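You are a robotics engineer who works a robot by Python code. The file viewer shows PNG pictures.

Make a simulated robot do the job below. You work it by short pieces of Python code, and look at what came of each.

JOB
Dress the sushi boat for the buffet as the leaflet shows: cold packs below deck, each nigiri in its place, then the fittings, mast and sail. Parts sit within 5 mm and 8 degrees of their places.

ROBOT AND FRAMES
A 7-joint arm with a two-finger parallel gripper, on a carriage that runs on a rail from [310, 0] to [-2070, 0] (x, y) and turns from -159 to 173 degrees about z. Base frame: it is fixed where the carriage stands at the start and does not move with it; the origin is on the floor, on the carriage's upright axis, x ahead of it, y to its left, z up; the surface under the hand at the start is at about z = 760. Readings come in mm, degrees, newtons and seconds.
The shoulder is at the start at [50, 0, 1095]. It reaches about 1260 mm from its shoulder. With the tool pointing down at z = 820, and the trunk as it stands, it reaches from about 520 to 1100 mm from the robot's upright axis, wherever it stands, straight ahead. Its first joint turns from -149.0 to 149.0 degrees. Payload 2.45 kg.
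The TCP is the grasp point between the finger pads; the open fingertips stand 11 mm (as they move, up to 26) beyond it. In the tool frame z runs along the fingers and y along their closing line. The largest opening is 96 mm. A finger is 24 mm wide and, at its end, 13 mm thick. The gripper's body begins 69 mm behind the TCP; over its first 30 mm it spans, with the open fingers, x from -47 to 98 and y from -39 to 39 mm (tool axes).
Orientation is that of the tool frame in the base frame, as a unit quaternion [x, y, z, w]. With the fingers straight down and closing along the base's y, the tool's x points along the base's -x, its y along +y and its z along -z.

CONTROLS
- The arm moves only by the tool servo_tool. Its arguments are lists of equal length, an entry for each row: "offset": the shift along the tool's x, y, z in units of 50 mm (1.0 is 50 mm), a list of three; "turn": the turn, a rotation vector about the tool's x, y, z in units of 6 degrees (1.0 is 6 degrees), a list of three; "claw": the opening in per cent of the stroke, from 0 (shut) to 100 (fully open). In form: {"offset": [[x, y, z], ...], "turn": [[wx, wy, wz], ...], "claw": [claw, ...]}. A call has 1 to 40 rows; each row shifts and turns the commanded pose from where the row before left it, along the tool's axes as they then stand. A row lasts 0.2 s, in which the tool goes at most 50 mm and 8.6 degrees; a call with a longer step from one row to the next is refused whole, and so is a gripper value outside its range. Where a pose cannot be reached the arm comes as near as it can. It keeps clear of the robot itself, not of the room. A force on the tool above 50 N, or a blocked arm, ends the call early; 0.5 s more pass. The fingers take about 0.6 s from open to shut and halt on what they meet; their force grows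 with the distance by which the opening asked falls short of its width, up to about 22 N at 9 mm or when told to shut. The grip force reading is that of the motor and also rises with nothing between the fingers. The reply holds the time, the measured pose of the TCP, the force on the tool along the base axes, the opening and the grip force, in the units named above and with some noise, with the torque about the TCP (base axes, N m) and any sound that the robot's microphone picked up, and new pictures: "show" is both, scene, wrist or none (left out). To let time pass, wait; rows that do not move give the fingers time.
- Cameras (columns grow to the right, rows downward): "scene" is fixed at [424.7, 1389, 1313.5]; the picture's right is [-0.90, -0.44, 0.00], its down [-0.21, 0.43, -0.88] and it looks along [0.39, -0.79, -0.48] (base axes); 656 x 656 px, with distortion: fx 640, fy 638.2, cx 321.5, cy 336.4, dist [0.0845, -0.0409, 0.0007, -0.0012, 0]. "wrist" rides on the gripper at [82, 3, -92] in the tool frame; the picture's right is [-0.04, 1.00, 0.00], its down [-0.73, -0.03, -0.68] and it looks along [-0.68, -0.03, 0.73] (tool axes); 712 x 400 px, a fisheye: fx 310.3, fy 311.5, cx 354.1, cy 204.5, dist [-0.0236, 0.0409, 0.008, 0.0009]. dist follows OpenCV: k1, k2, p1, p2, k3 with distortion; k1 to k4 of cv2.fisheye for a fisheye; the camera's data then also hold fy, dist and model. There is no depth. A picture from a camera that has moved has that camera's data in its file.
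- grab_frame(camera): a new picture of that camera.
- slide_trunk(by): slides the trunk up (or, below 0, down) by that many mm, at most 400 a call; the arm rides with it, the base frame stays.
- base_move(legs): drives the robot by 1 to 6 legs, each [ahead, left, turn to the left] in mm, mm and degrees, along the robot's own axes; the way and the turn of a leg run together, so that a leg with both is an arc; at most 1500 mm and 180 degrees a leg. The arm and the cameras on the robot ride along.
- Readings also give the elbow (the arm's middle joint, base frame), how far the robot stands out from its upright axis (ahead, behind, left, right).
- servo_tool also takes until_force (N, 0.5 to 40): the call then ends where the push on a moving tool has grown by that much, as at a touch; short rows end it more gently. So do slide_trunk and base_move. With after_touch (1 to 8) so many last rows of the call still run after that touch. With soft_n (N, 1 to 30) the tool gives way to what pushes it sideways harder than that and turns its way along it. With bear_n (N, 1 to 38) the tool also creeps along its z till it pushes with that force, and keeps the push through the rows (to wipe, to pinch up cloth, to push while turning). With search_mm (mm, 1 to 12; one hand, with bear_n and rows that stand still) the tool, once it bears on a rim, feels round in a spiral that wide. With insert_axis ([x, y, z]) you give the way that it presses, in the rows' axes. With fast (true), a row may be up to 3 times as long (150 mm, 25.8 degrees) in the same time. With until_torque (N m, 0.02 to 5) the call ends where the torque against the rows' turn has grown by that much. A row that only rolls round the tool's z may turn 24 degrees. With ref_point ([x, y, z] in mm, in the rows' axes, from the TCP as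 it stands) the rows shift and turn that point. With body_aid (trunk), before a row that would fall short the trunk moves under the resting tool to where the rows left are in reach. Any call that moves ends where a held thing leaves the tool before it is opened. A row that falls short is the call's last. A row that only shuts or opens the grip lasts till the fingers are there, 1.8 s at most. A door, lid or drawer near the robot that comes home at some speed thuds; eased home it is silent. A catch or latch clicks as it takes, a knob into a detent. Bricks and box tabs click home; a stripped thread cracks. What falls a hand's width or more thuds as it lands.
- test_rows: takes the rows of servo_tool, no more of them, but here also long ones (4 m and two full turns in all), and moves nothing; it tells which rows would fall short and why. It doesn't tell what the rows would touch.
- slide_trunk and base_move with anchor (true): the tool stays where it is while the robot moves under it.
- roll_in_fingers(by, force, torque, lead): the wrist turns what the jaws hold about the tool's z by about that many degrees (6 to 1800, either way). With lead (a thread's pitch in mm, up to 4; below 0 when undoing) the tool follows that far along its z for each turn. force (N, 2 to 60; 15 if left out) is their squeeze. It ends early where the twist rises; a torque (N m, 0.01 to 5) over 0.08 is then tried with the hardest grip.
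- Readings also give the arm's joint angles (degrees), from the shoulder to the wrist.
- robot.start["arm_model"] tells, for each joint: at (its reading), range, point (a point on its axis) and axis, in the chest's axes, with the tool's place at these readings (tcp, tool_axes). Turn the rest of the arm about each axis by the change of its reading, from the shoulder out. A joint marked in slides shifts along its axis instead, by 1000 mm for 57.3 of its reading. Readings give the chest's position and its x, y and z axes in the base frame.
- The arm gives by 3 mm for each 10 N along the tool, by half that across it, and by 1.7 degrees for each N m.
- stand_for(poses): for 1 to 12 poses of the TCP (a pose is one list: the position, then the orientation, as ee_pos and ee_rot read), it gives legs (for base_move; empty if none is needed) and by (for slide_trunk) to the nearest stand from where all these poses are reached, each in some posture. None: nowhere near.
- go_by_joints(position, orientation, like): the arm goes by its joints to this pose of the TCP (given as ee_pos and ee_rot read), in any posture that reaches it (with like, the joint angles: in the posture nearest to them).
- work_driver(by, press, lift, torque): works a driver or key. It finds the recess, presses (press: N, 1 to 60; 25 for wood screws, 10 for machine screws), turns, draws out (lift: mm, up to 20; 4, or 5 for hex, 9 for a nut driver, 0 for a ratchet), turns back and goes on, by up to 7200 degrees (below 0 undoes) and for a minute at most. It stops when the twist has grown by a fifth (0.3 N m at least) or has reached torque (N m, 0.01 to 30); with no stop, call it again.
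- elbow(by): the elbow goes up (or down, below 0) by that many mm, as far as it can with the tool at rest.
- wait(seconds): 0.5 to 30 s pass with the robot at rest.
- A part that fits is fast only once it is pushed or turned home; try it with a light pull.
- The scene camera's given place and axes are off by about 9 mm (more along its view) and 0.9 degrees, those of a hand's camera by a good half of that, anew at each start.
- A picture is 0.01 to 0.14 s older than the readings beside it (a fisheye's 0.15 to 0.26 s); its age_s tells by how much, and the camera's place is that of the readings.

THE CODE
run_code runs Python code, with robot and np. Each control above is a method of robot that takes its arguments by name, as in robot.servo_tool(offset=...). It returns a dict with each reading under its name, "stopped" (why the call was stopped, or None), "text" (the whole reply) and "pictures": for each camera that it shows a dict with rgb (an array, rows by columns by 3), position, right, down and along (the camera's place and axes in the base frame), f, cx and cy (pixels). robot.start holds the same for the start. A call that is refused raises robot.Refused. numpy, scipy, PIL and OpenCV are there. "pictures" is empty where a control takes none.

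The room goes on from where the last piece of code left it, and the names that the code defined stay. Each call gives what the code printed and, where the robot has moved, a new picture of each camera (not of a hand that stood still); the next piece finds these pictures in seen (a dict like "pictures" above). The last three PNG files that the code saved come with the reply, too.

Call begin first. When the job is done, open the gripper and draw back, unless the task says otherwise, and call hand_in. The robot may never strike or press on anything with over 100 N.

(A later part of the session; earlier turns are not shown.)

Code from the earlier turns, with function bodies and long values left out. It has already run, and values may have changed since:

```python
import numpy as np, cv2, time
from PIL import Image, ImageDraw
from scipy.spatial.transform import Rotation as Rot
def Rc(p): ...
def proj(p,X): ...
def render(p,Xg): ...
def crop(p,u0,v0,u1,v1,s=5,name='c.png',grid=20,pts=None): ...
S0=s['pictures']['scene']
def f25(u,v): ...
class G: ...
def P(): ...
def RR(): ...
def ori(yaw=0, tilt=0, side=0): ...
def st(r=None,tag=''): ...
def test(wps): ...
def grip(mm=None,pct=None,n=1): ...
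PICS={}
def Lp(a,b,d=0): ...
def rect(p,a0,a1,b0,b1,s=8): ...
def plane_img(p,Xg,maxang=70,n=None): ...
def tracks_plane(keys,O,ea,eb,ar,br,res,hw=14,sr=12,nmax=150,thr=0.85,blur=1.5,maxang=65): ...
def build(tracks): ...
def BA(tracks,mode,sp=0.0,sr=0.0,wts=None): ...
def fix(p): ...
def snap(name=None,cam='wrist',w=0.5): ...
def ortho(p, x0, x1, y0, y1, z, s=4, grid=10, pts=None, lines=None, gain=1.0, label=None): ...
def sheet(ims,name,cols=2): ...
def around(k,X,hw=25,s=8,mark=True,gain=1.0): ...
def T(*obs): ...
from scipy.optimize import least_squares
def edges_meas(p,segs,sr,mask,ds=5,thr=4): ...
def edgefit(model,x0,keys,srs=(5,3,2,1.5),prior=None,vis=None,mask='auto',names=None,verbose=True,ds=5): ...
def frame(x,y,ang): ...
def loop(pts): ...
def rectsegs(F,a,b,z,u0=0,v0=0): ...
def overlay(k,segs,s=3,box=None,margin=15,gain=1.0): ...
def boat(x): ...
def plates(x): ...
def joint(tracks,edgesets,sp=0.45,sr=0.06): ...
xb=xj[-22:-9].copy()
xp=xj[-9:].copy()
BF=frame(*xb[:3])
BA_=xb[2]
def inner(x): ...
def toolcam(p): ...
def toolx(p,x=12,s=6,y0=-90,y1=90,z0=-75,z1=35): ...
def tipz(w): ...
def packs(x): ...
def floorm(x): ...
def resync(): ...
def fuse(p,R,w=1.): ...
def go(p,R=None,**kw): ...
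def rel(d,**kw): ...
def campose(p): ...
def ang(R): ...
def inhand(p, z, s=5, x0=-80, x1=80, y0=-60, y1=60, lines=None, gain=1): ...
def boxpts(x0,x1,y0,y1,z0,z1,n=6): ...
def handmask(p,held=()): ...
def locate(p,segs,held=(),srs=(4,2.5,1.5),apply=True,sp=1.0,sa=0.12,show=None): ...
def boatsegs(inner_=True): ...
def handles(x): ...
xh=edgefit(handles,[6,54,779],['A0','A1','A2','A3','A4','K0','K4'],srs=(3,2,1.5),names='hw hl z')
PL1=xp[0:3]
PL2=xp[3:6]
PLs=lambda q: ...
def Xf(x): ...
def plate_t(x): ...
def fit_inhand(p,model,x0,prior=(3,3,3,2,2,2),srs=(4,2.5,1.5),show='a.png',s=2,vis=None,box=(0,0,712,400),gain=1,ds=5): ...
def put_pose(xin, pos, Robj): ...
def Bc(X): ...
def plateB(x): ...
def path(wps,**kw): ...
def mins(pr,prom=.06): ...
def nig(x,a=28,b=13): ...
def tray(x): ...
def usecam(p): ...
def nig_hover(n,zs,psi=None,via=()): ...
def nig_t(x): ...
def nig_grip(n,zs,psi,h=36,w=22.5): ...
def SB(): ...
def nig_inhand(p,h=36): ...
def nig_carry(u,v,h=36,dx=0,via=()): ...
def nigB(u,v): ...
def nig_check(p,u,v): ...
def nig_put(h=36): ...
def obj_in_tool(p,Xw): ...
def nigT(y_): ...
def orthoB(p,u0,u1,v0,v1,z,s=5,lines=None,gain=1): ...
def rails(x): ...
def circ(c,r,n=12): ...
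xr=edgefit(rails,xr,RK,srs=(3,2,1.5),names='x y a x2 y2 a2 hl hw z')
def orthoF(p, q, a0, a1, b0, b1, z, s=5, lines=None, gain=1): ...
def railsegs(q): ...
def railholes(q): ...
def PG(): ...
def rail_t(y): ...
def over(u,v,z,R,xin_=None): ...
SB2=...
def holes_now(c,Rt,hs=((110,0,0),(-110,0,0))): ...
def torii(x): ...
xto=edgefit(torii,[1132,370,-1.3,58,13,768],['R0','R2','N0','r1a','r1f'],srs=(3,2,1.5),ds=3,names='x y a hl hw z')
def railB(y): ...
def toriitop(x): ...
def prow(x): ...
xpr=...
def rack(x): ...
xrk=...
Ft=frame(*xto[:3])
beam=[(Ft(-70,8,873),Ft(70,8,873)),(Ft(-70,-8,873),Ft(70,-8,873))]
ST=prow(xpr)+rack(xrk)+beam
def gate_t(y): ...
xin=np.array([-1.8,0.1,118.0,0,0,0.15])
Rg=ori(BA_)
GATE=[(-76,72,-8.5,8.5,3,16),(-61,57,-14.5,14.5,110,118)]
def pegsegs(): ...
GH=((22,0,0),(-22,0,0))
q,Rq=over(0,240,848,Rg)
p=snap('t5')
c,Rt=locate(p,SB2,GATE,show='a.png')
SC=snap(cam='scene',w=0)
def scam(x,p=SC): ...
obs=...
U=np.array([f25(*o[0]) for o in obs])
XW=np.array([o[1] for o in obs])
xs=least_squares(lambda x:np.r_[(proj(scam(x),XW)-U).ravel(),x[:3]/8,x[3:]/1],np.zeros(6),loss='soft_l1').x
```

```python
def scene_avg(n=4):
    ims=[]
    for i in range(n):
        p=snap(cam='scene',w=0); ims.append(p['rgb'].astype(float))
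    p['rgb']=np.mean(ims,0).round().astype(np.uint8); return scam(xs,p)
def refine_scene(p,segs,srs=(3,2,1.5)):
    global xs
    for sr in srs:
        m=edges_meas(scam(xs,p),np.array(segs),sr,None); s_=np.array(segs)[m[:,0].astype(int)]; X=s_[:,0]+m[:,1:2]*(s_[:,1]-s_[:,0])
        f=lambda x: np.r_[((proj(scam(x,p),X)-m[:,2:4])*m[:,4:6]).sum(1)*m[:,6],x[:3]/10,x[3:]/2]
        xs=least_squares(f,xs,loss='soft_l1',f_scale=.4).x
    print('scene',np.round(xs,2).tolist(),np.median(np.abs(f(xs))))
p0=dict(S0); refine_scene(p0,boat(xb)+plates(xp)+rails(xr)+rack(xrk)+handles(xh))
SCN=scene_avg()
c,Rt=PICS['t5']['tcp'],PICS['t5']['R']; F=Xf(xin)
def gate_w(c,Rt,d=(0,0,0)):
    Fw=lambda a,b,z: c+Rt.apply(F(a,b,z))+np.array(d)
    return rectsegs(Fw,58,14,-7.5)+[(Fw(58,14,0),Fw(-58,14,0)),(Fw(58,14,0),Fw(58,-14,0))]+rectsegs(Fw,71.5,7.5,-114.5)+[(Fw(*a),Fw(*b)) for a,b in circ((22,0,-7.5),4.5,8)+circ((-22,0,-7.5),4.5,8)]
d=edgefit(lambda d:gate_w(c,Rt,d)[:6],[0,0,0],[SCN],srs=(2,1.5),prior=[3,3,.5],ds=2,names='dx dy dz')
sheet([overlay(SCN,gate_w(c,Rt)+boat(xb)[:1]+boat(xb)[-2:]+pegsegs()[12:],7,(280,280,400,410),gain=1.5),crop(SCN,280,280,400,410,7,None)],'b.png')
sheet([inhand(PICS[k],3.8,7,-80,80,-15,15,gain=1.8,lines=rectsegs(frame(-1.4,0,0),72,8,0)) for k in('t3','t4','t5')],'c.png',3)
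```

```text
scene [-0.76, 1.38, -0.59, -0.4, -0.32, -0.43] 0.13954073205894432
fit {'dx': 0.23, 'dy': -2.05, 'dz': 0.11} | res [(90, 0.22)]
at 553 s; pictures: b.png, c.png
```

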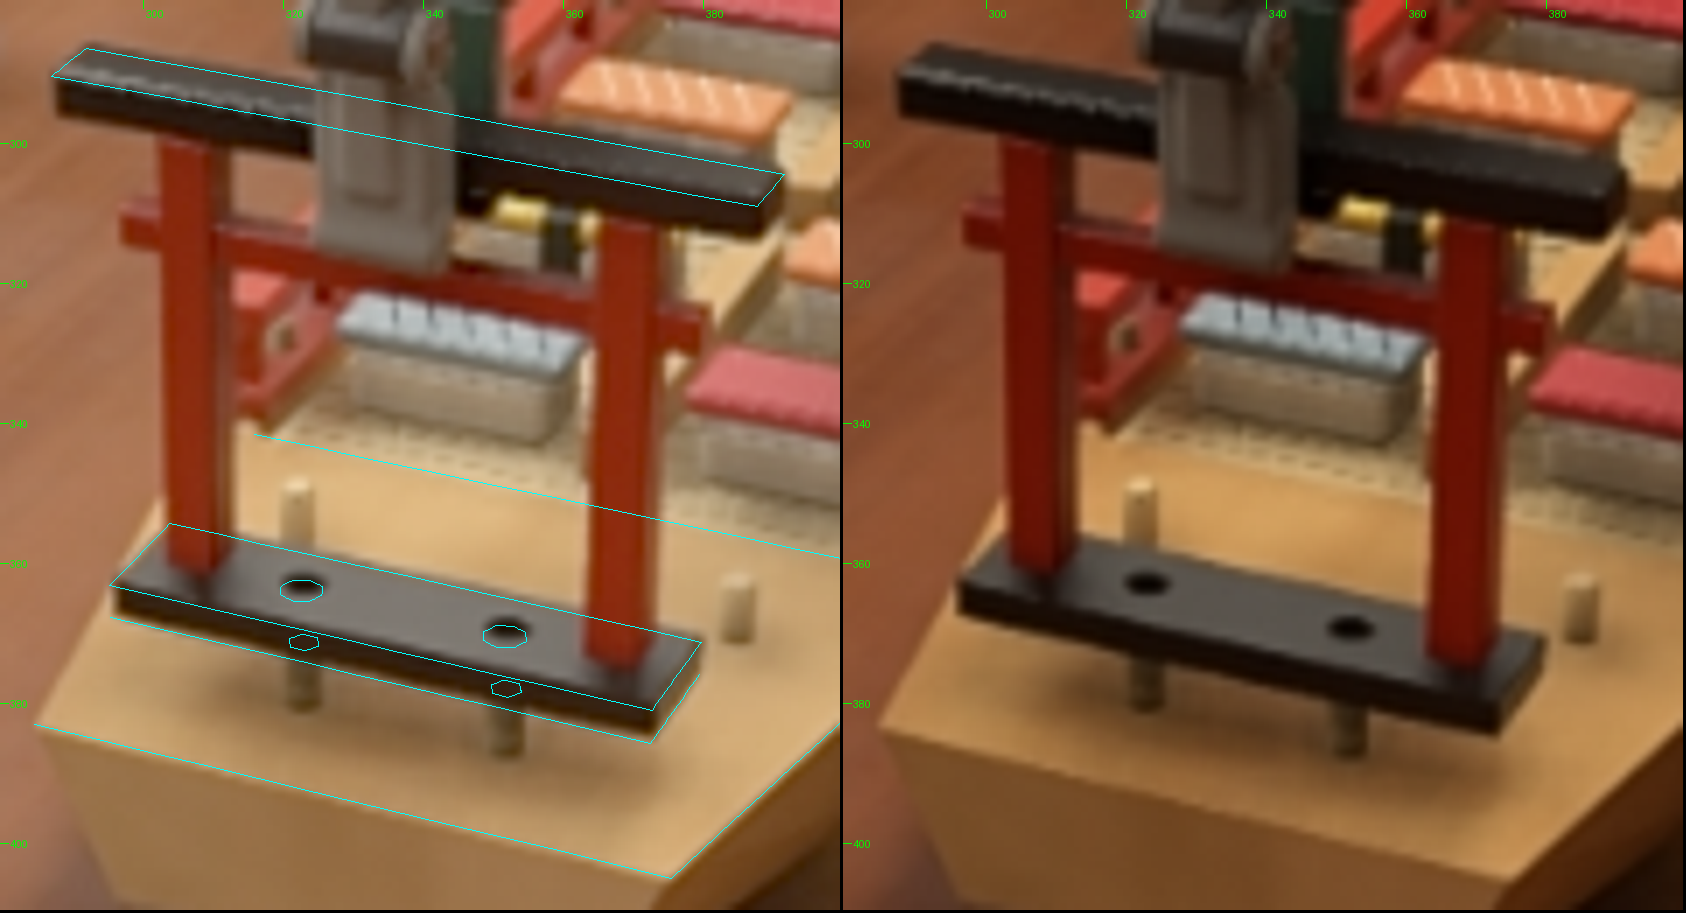

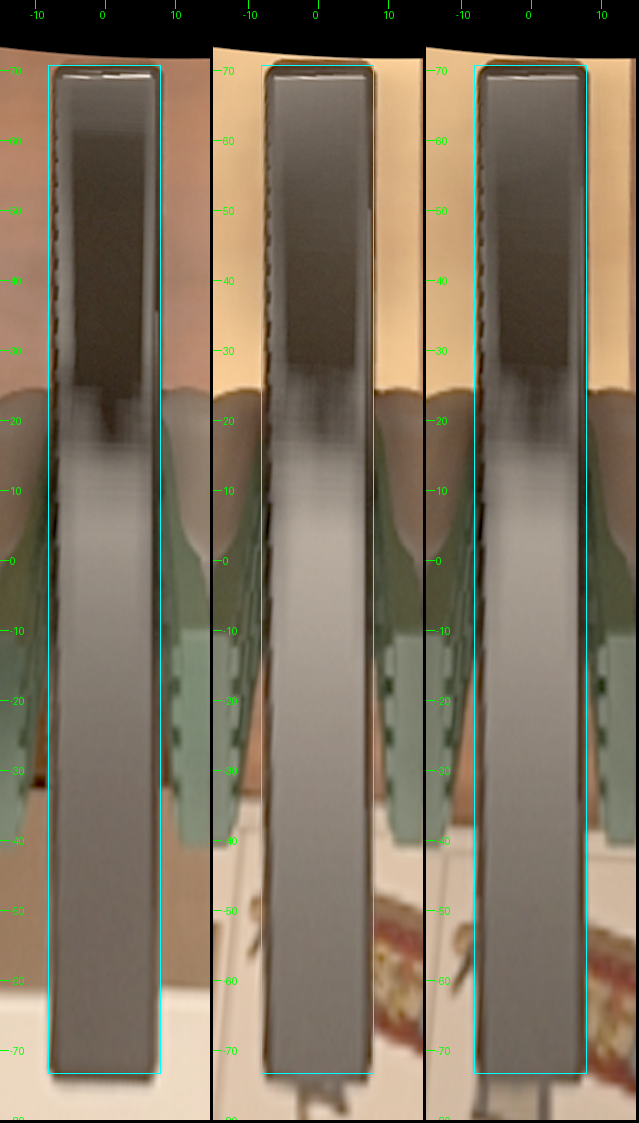

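```python
xin[2]=117.2
r=rel([0,-0.4,-22],step=1.2,until_force=3,free=False)
p=snap('t6'); c,Rt=locate(p,SB2,GATE); print(holes_now(c,Rt,GH)); st()
SCN=scene_avg(2); crop(SCN,280,280,400,410,7,'b.png');
```

```text
pos [737.2, 687.5, 947.4] yaw/side/tilt [1.7 0.2 0.1] F [-0.1, -0.1, 0.3] M [0.01, -0.01, 0.0] w 15.2 gf 21.6 stop: stopped in row 19: the force on the tool changed by as much as was asked; the commanded pose now lies on the row's line, as far along as the tool got 
locate n 209 res 0.22 corr [-0.5, -0.26, 1.09, -0.05, -0.07, -0.05] true-cmd [-0.27, 0.51, 0.11] [-0.03, 0.07, 0.15]
[[-22.3 240.1 830.3]
 [ 21.7 240.1 830.3]]
 pos [737.2, 687.5, 947.4] yaw/side/tilt [1.7 0.3 0.1] F [0.5, -0.4, 0.5] M [0.01, -0.03, 0.07] w 15.2 gf 22.2 stop: None
at 558 s; pictures: scene, wrist, b.png
```

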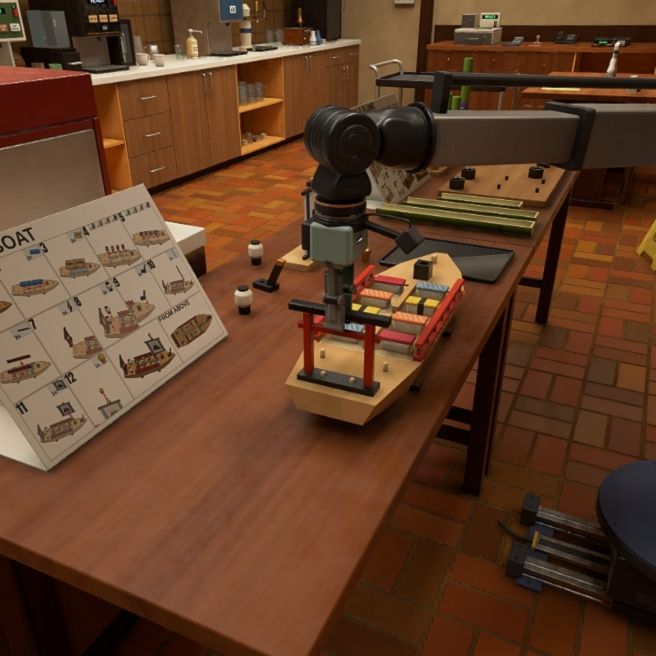

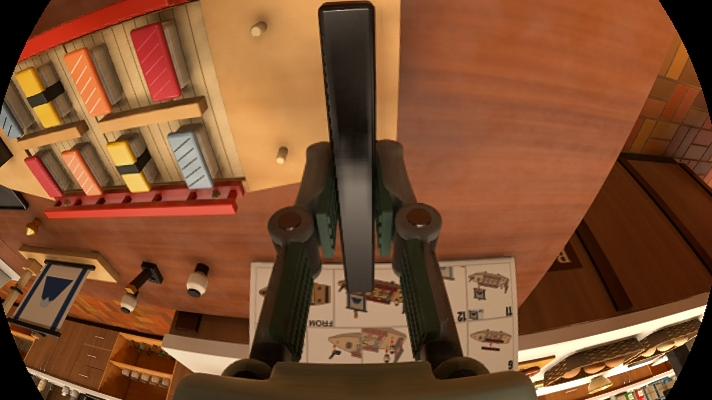

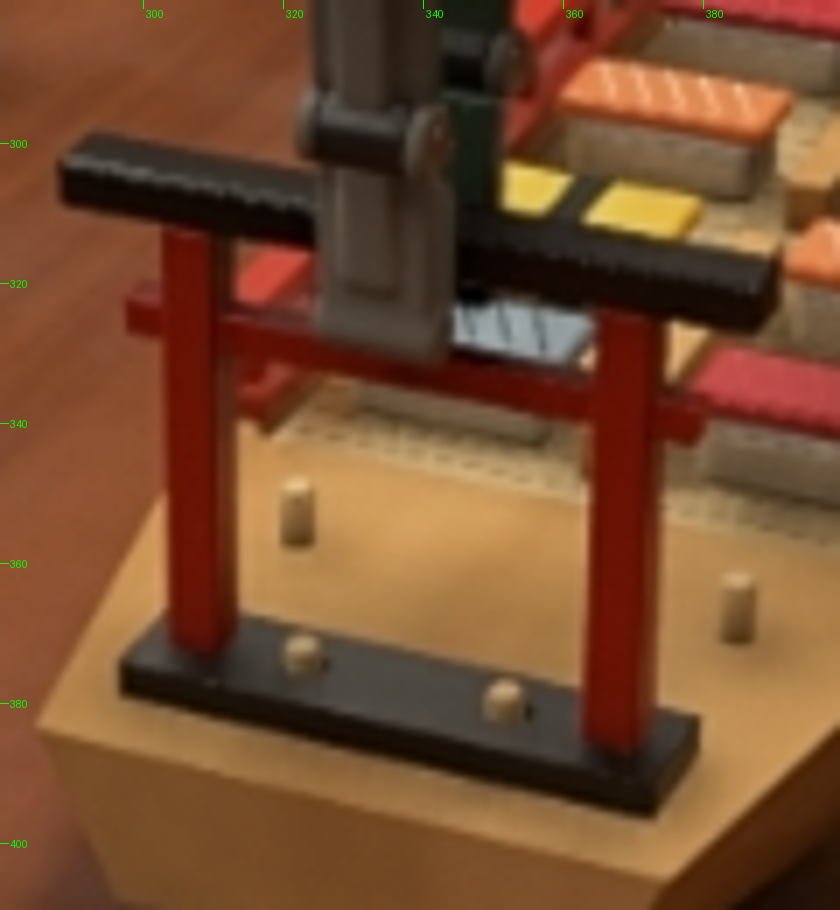

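```python
rel([0,0,-0.7],quiet=True,free=False); grip(36); rel([0,0,55],step=12)
G.claw=60/96*100
path([([850,520,1010],None),([1030,426,900],ori(0,0))],step=35)
p=snap('l0'); locate(p,prow(xpr)+rack(xrk))
def cap(x): return circ((x[0],x[1],x[2]),x[3],12)
for k in('r1a','r1b','r1c','r2a','r2c'): handmask(PICS[k])
X=T(('R3',(444,188)),('R2',(549,67)),('R1',(158,103)))
xl1=edgefit(cap,[*X,10.5],['R0','R1','R2','R3','r1a','r2a','r2c','l0'],srs=(3,2,1.5),ds=2,names='x y z r')
X=T(('t1',(131,196)),('N0',(316,339)),('R2',(571,294)))
xl2=edgefit(cap,[*X,10.5],['N0','R2','t0','t1','t3','l0'],srs=(3,2,1.5),ds=2,names='x y z r')
def vplane(p,X,a0,a1,z0,z1,s=8,heading=None,gain=1.4,off=0):
    # vertical plane through X, facing the camera (or with given normal heading)
    if isinstance(p,str): p=PICS[p]
    d=np.array(X[:2])-p['position'][:2]
    if heading is not None: d=np.array([np.cos(np.radians(heading)),np.sin(np.radians(heading))])
    d/=np.linalg.norm(d); e=np.array([d[1],-d[0]])
    aa,zz=np.meshgrid(a0+(np.arange(int((a1-a0)*s))+.5)/s,z1-(np.arange(int((z1-z0)*s))+.5)/s)
    a=render(p,np.stack([X[0]+off*d[0]+aa*e[0],X[1]+off*d[1]+aa*e[1],zz],-1)); a=(255*(a/255.)**(1/gain)).astype(np.uint8)
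    im=Image.fromarray(a); dr=ImageDraw.Draw(im)
    for x in range(int(np.ceil(a0/10))*10,a1,10): dr.line([(x-a0)*s,0,(x-a0)*s,6],fill=(0,255,0)); dr.text(((x-a0)*s-8,7),str(x),fill=(0,255,0))
    for z in range(int(np.ceil(z0/10))*10,z1,10): dr.line([0,(z1-z)*s,6,(z1-z)*s],fill=(0,255,0)); dr.text((8,(z1-z)*s-5),str(z),fill=(0,255,0))
    return im
sheet([vplane(k,xl1,-30,30,745,830) for k in('r2c','r1c','D13','n7')],'a.png',4)
```

```text
grip pos [737.8, 687.1, 946.1] yaw/side/tilt [ 1.8  0.  -0.3] F [-1.0, 0.3, -0.6] M [0.01, -0.04, 0.01] w 36.6 gf 0.1 stop: None 
 pos [737.8, 688.1, 1002.0] yaw/side/tilt [ 1.8  0.  -0.3] F [-0.2, 0.4, -0.1] M [0.0, 0.0, 0.04] w 36.6 gf 0.0 stop: None 
 pos [1031.3, 425.4, 899.2] yaw/side/tilt [ 0.5  0.  -0.3] F [-0.9, 0.2, 0.2] M [-0.01, -0.04, 0.0] w 60.5 gf 0.1 stop: None 
locate n 86 res 0.25 corr [0.34, 0.39, 0.48, 0.01, 0.02, -0.05] true-cmd [0.36, 1.94, 0.65] [0.06, -0.07, -0.04]
[1061.   425.3  812.2] [0.2 0.2 0.3]
fit {'x': 1060.76, 'y': 425.77, 'z': 813.9, 'r': 11.46} | res [(27, 0.72), (40, 0.81), (42, 0.51), (31, 0.93), (35, 0.99), (22, 0.23), (46, 0.34), (44, 0.64)]
[1176.1  188.   812.1] [1.2 1.6 0.4]
fit {'x': 1177.04, 'y': 186.74, 'z': 812.06, 'r': 12.95} | res [(20, 0.33), (20, 0.51), (31, 0.48), (25, 0.62), (30, 0.74), (20, 0.7)]
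at 564 s; pictures: scene, wrist, a.png
```

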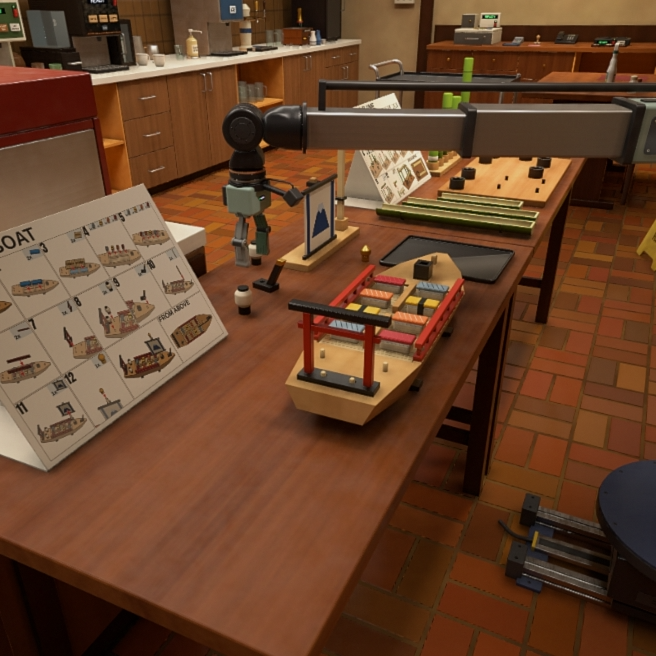

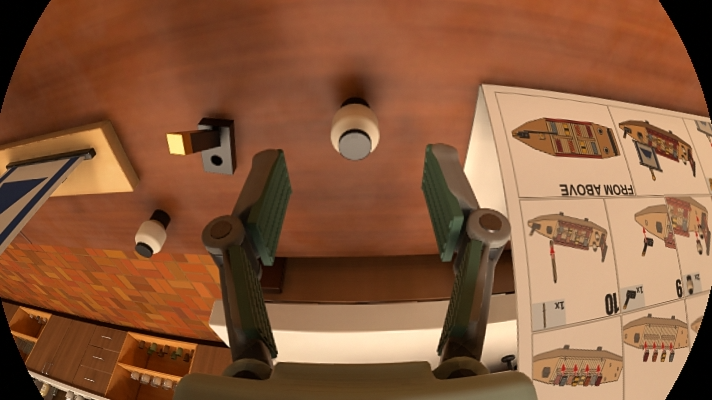

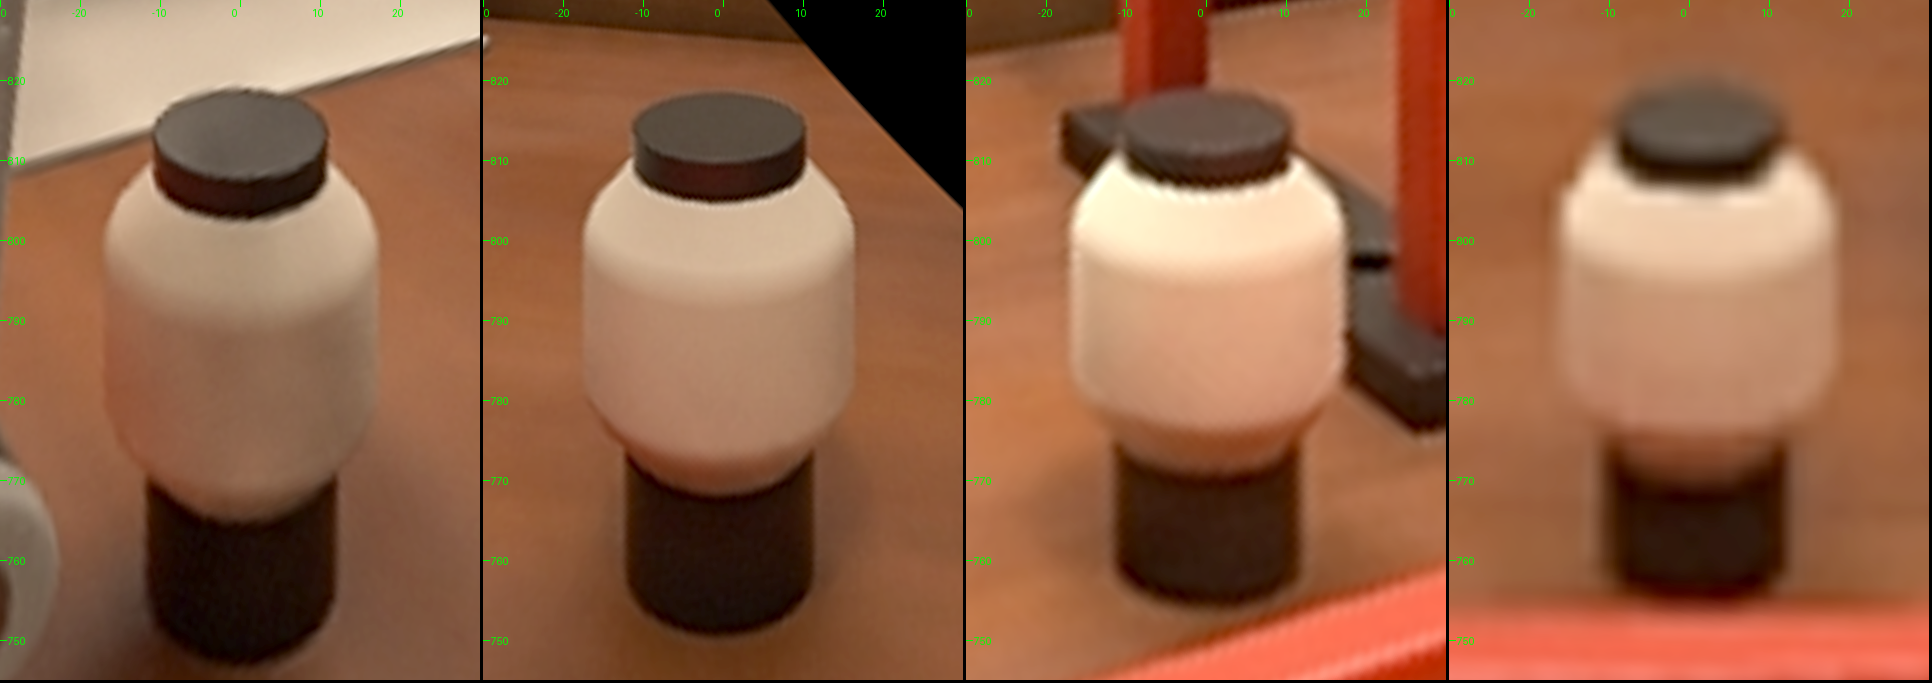

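```python
def lant_pick(xl,psi,via=()):
    G.claw=52/96*100
    path(list(via)+[([xl[0],xl[1],900],ori(psi)),([xl[0],xl[1],850],None)],step=25,quiet=True)
    p=snap('lh'); handmask(p); usecam(p)
    y=edgefit(lambda y:cap([y[0],y[1],814,11]),xl[:2],[p],srs=(5,3,2),ds=2)
    r=go([y[0],y[1],803],ori(psi),step=7,until_force=2.5,free=False); assert not r['stopped']
    p0=snap('lg0')
    grip(38); grip(28.5); p=snap('lg1'); st()
    rel([0,0,20],step=7,quiet=True); p=snap('lg2'); st()
    return p
def lant_t(y):
    F=Xf(np.r_[y[0],y[1],y[2],y[3],y[4],0]); S=circ((0,0,-54),11,14)
    t=np.radians(np.linspace(-55,55,7)); q=np.c_[12*np.cos(t),12*np.sin(t),0*t]; S+=[(q[i],q[i+1]) for i in range(6)]
    return [(F(*a),F(*b)) for a,b in S]
def lant_in(p,show='a.png'):
    tc=toolcam(p); tc['mask']=np.ones((400,712),np.uint8)
    y=edgefit(lant_t,[0,0,43,0,0],[tc],srs=(5,3,2,1.5),prior=[3,1,.7,.3,.3],ds=2)
    if show: overlay(tc,lant_t(y),7,margin=25,gain=1.4).save(show)
    return np.r_[y,0]
p=lant_pick(xl1,0)
for k in('lg0','lg1','lg2'): xin=lant_in(PICS[k])
```

```text
fit [1061.49, 426.05] | res [(62, 0.6)]
 pos [1059.7, 425.5, 804.1] yaw/side/tilt [-0.1 -0.5 -0.2] F [-0.4, 0.1, 0.3] M [0.01, 0.03, -0.01] w 52.3 gf 0.1 stop: None 
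grip pos [1059.8, 425.5, 804.2] yaw/side/tilt [-0.1 -0.3 -0.1] F [-0.1, -0.4, -0.1] M [0.02, -0.03, 0.0] w 38.7 gf 0.2 stop: None 
grip pos [1059.7, 425.5, 804.1] yaw/side/tilt [-0.1 -0.3 -0.1] F [1.0, 0.5, 0.2] M [0.01, -0.03, 0.01] w 33.3 gf 8.9 stop: None 
 pos [1059.7, 425.5, 804.1] yaw/side/tilt [-0.1 -0.3 -0.1] F [-0.3, 0.2, -0.5] M [0.0, -0.02, 0.01] w 33.3 gf 8.5 stop: None 
 pos [1060.6, 424.0, 824.3] yaw/side/tilt [-0.1 -0.3 -0.1] F [-0.2, 0.2, 0.1] M [0.04, 0.01, 0.01] w 33.3 gf 8.8 stop: None 
fit [0.79, 0.66, 42.0, -0.09, 0.25] | res [(96, 0.18)]
fit [0.64, -0.02, 42.01, -0.24, 0.14] | res [(96, 0.24)]
fit [0.71, 0.05, 41.92, -0.3, 0.14] | res [(96, 0.22)]
at 572 s; pictures: scene, wrist, a.png
```

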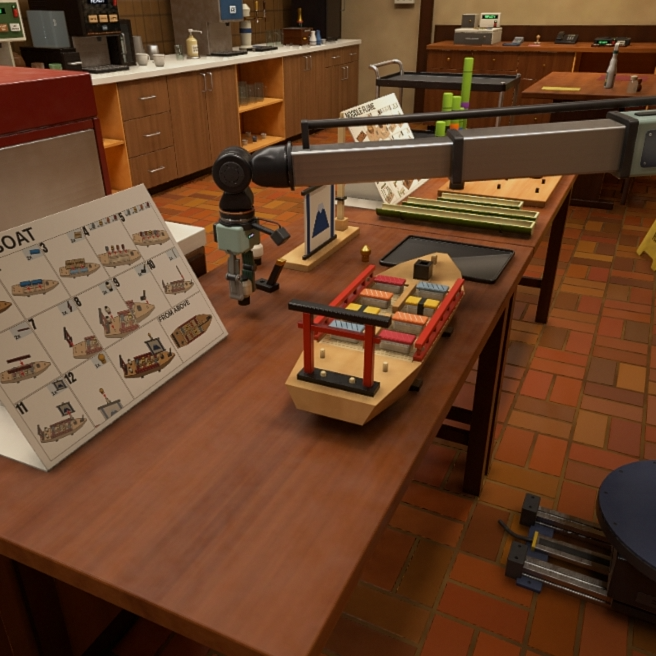

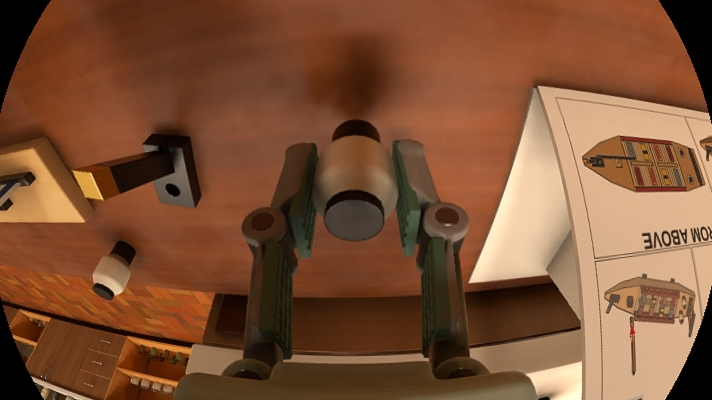

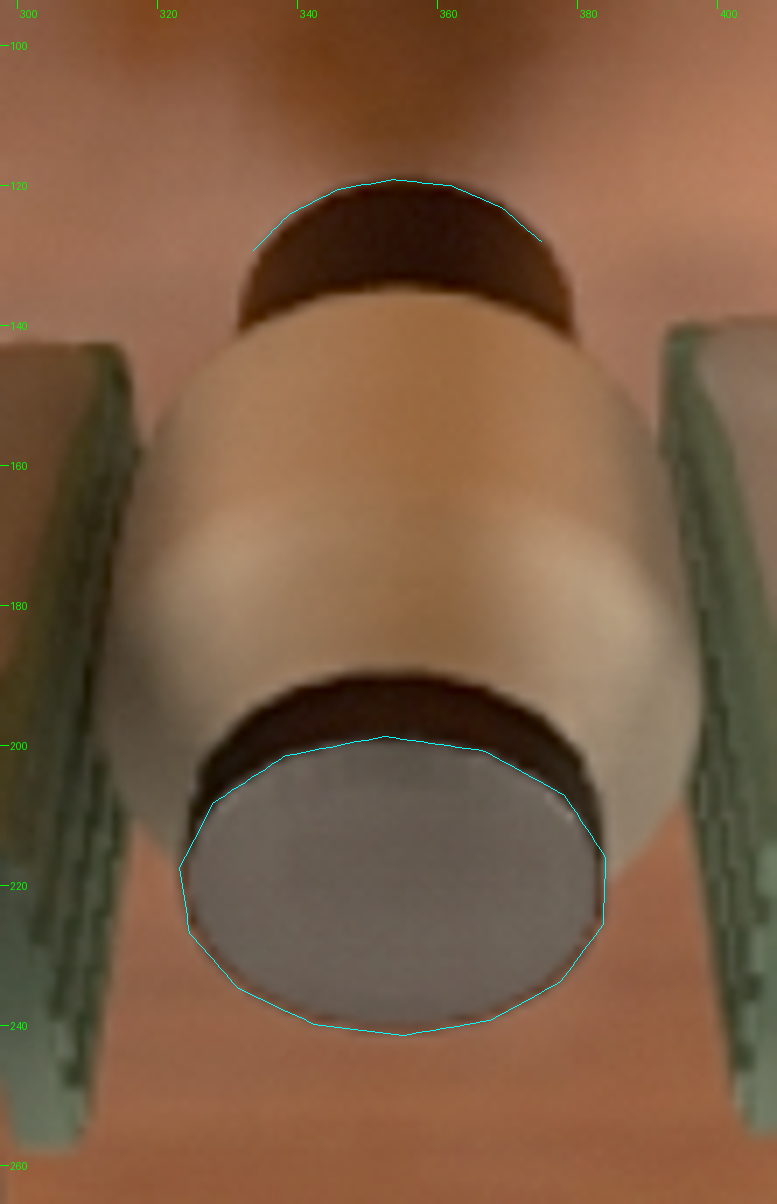

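```python
LH=[(-18,18,-18,18,-13,44)]
def gateB(): 
    F=frame(*BF(0,240,0)[:2],BA_); return rectsegs(F,58,14,837.3)
def peg_align(u,v,R,held,segs,ztop=844,via=(),zc=935):
    q,Rq=over(u,v,ztop+16,R)
    path([([G.cp[0],G.cp[1],zc],None)]+list(via)+[([q[0],q[1],zc],Rq)],step=25,quiet=True)
    p=snap('pa'); c,Rt=locate(p,segs,held)
    go(q,Rq,step=10,until_force=2.5,free=False,quiet=True)
    p=snap('pa'); c,Rt=locate(p,segs,held); print(holes_now(c,Rt,[(0,0,0)]))
    for z in(ztop+4,ztop+2.2):
        q,Rq=over(u,v,z,R); go(q,Rq,step=3,until_force=2.5,free=False,quiet=True)
        p=snap('pa'); c,Rt=locate(p,segs,held,show='a.png'); h=holes_now(c,Rt,[(0,0,0)])[0]; print(h)
    return h
xin=np.array([0.4,0.05,42.5,0,0,0])
h=peg_align(-50,180,ori(BA_),LH,SB2+pegsegs()[:12],via=[(BF(60,60,935),None),(BF(-50,120,935),ori(BA_))])
```

```text
locate n 229 res 0.28 corr [-0.86, -0.29, -0.34, -0.06, -0.07, -0.04] true-cmd [0.26, 1.14, -1.27] [0.02, -0.12, -0.04]
locate n 220 res 0.45 corr [-0.25, 0.26, -0.63, 0.03, -0.05, -0.03] true-cmd [0.59, -0.93, 0.19] [0.15, 0.04, -0.12]
[[-49.5 179.2 860.2]]
locate n 238 res 0.34 corr [-0.49, -0.2, -0.68, -0.08, -0.18, 0.03] true-cmd [0.41, 0.93, -0.44] [-0.28, -0.3, 0.19]
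[-49.3 180.7 847.6]
locate n 233 res 0.37 corr [0.61, -0.53, -0.75, -0.11, -0.2, -0.0] true-cmd [-0.06, -0.55, 0.37] [-0.05, 0.4, 0.17]
[-50.4 179.4 846.6]
at 584 s; pictures: scene, wrist, a.png
```

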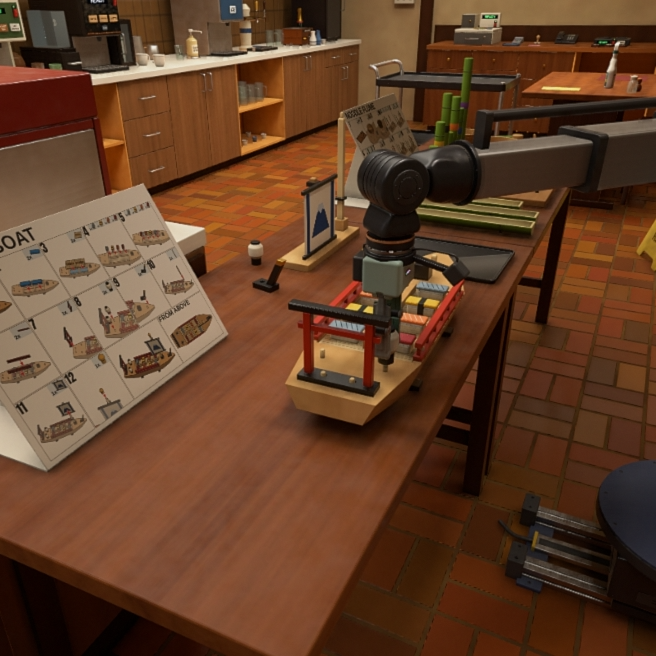

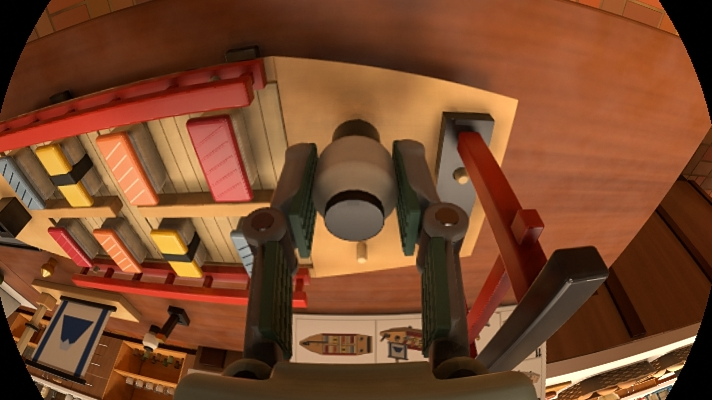

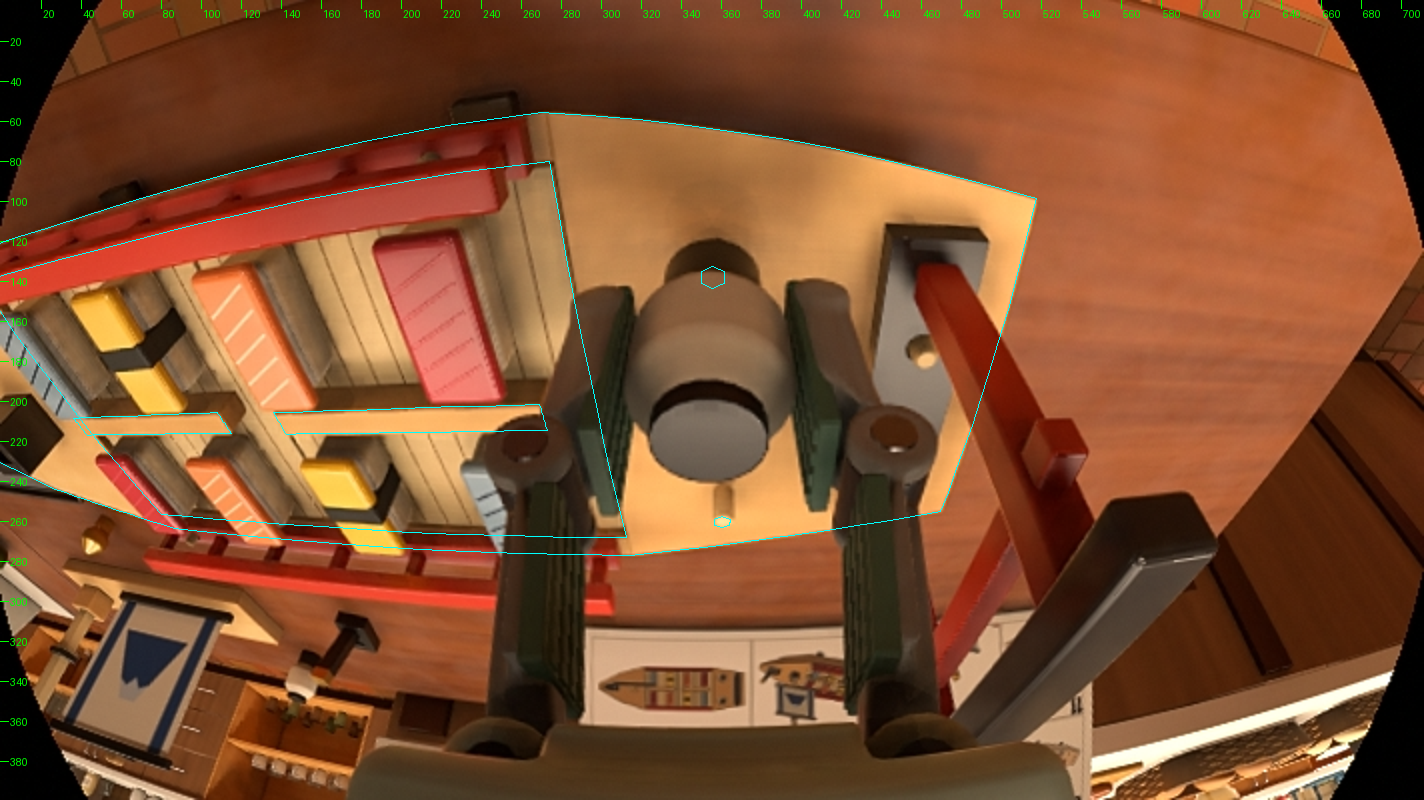

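```python
r=rel([0.15,0.25,-19],step=1.2,until_force=3,free=False)
p=snap('l5'); c,Rt=locate(p,SB2,LH); print(holes_now(c,Rt,[(0,0,0)])); st(); lant_in(p,None)
```

```text
pos [691.0, 626.7, 873.4] yaw/side/tilt [ 1.8  0.  -0.6] F [0.1, -0.1, 0.2] M [-0.03, -0.01, 0.0] w 33.3 gf 8.7 stop: stopped in row 16: the force on the tool changed by as much as was asked; the commanded pose now lies on the row's line, as far along as the tool got 
locate n 236 res 0.36 corr [1.31, 0.16, -1.12, -0.07, -0.22, -0.04] true-cmd [-0.3, 0.46, -0.43] [-0.01, -0.24, 0.03]
[[-50.9 180.2 830.5]]
 pos [691.0, 626.6, 873.4] yaw/side/tilt [ 1.8  0.  -0.6] F [-0.1, 0.1, 0.9] M [-0.01, 0.02, 0.0] w 33.3 gf 9.4 stop: None 
fit [0.58, 0.07, 42.18, -0.29, 0.25] | res [(96, 0.19)]
at 588 s; pictures: scene, wrist
```

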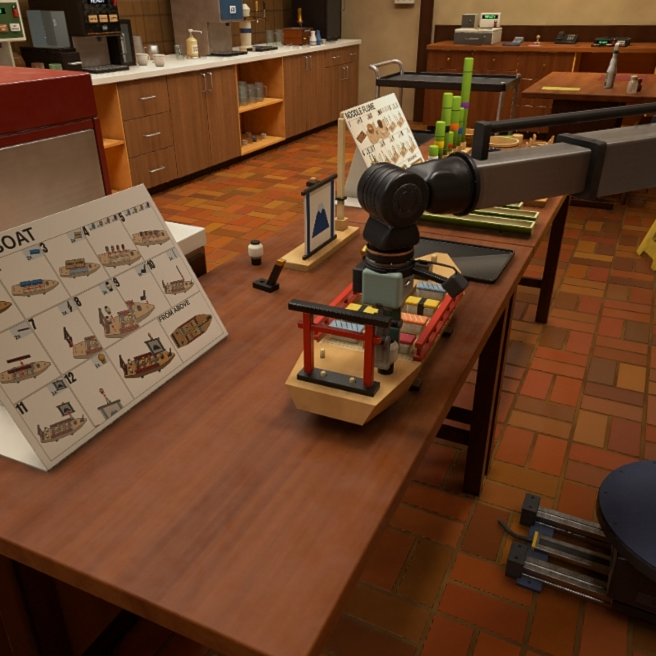

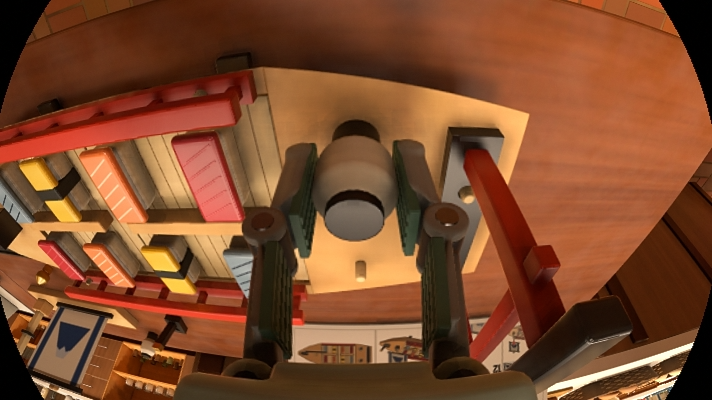

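```python
grip(41); rel([0,0,70],step=12)
G.claw=100
path([(BF(-50,100,980),None),([900,100,1040],ori(0,25))],step=35); p=snap('s0'); locate(p,rack(xrk)+prow(xpr))
go([950,30,1060],ori(0,10)); p=snap('s1'); locate(p,rack(xrk)+prow(xpr))
sheet([vplane(k,(1066,40),-150,150,760,1080,2.8,heading=0,gain=1.2) for k in('s0','s1')],'a.png',2)
```

```text
grip pos [691.0, 626.6, 873.4] yaw/side/tilt [ 1.8  0.  -0.6] F [0.5, -0.9, 0.0] M [-0.02, 0.0, 0.01] w 40.8 gf 0.0 stop: None 
 pos [689.7, 626.7, 943.3] yaw/side/tilt [ 1.8  0.  -0.6] F [-0.4, -0.2, 0.4] M [-0.02, -0.03, 0.02] w 40.8 gf 0.0 stop: None 
 pos [899.4, 99.1, 1041.0] yaw/side/tilt [-0.   0.  24.8] F [0.8, -0.1, 0.7] M [0.01, 0.0, -0.01] w 96.0 gf 0.1 stop: None 
locate n 67 res 0.19 corr [0.23, 0.21, -0.62, -0.02, 0.01, 0.0] true-cmd [1.14, -0.12, -0.53] [-0.12, -0.19, -0.11]
 pos [947.1, 29.6, 1060.3] yaw/side/tilt [ 0.   0.2 10.2] F [0.1, -0.1, 0.5] M [0.03, 0.0, 0.0] w 96.0 gf 0.1 stop: None 
locate n 70 res 0.23 corr [0.12, -0.46, -0.81, -0.09, 0.01, -0.05] true-cmd [0.47, 0.44, -0.78] [0.0, 0.05, -0.04]
at 597 s; pictures: scene, wrist, a.png
```

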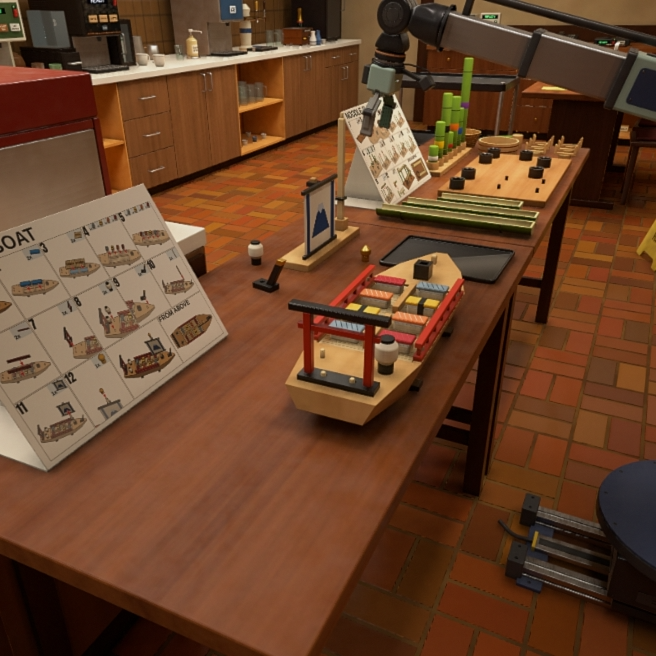

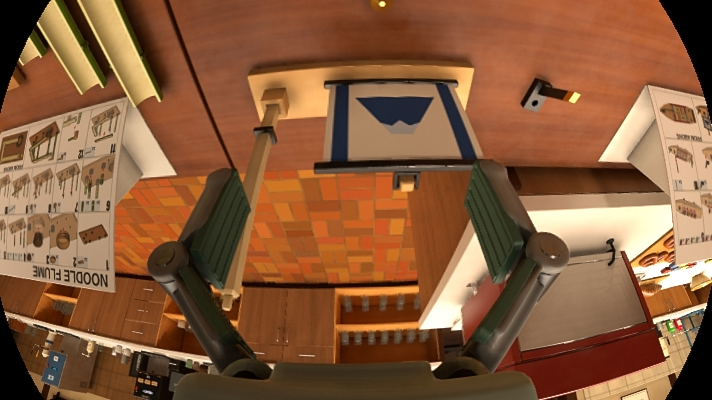

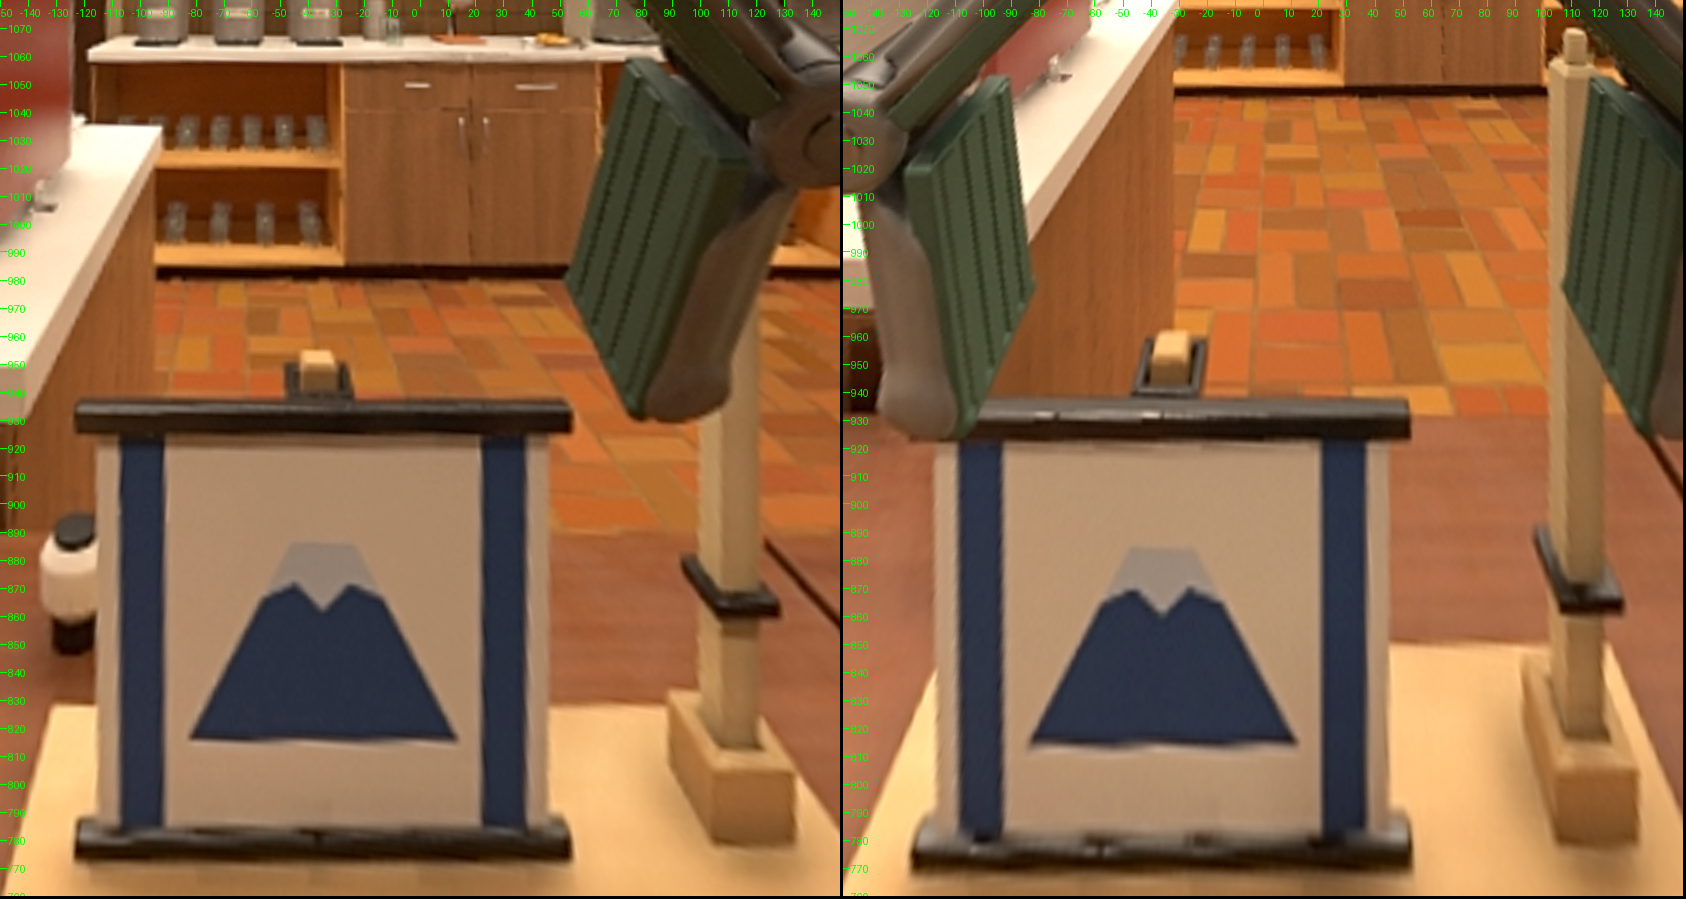

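```python
p=lant_pick(xl2,-90,via=[([950,220,1020],ori(-40,0)),([1177,220,1000],ori(-90,0)),([1177,187,960],None)])
y=lant_in(PICS['lg2'],'b.png')
xin=np.array([y[0]-0.3,y[1],y[2]+0.5,0,0,0])
path([([G.cp[0],G.cp[1]+30,900],None),([1150,300,960],None)],step=20)
h=peg_align(50,180,ori(BA_),LH,SB2,via=[([950,400,945],ori(BA_)),(BF(50,120,940),ori(BA_))],zc=945)
```

```text
fit [1175.57, 186.88] | res [(60, 0.37)]
 pos [1176.1, 185.7, 803.7] yaw/side/tilt [-89.8  -0.1   0.1] F [-1.0, -0.7, 0.4] M [0.01, 0.0, -0.04] w 52.4 gf 0.1 stop: None 
grip pos [1176.2, 185.7, 803.7] yaw/side/tilt [-89.8   0.   -0. ] F [0.2, 0.7, -0.6] M [0.01, 0.0, -0.03] w 38.4 gf 0.2 stop: None 
grip pos [1176.2, 185.7, 803.6] yaw/side/tilt [-89.8  -0.1   0.1] F [0.2, -0.2, 0.0] M [0.02, 0.01, -0.03] w 33.5 gf 8.5 stop: None 
 pos [1176.2, 185.7, 803.6] yaw/side/tilt [-89.8   0.   -0. ] F [-0.4, -0.1, 0.0] M [-0.03, 0.07, 0.01] w 33.5 gf 8.6 stop: None 
 pos [1176.0, 184.5, 823.6] yaw/side/tilt [-89.8  -0.1   0.1] F [-0.5, -0.1, -0.2] M [0.0, -0.01, -0.02] w 33.5 gf 9.3 stop: None 
fit [1.84, 0.13, 41.66, 0.05, 0.15] | res [(93, 0.13)]
 pos [1149.2, 298.7, 959.0] yaw/side/tilt [-89.8   0.   -0. ] F [-0.6, 0.0, -1.0] M [0.01, 0.02, 0.01] w 33.5 gf 9.3 stop: None 
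locate n 188 res 0.14 corr [-0.27, 1.45, 0.63, 0.06, 0.01, 0.03] true-cmd [-0.24, 2.85, 1.21] [0.12, -0.02, 0.03]
locate n 154 res 0.2 corr [-0.27, 0.46, -0.3, -0.13, -0.13, 0.05] true-cmd [0.59, -0.4, -2.07] [-0.18, -0.3, -0.13]
[[ 50.8 179.4 857.9]]
locate n 154 res 0.21 corr [0.26, -0.21, -0.83, -0.12, -0.14, -0.03] true-cmd [0.1, -0.1, -0.13] [-0.39, 0.14, -0.13]
[ 50.  179.6 847.9]
locate n 153 res 0.19 corr [-0.01, -0.46, -0.19, -0.17, -0.12, 0.01] true-cmd [-0.02, -0.23, -0.19] [0.25, 0.01, -0.13]
[ 50. 180. 846.]
at 624 s; pictures: scene, wrist, b.png, a.png
```

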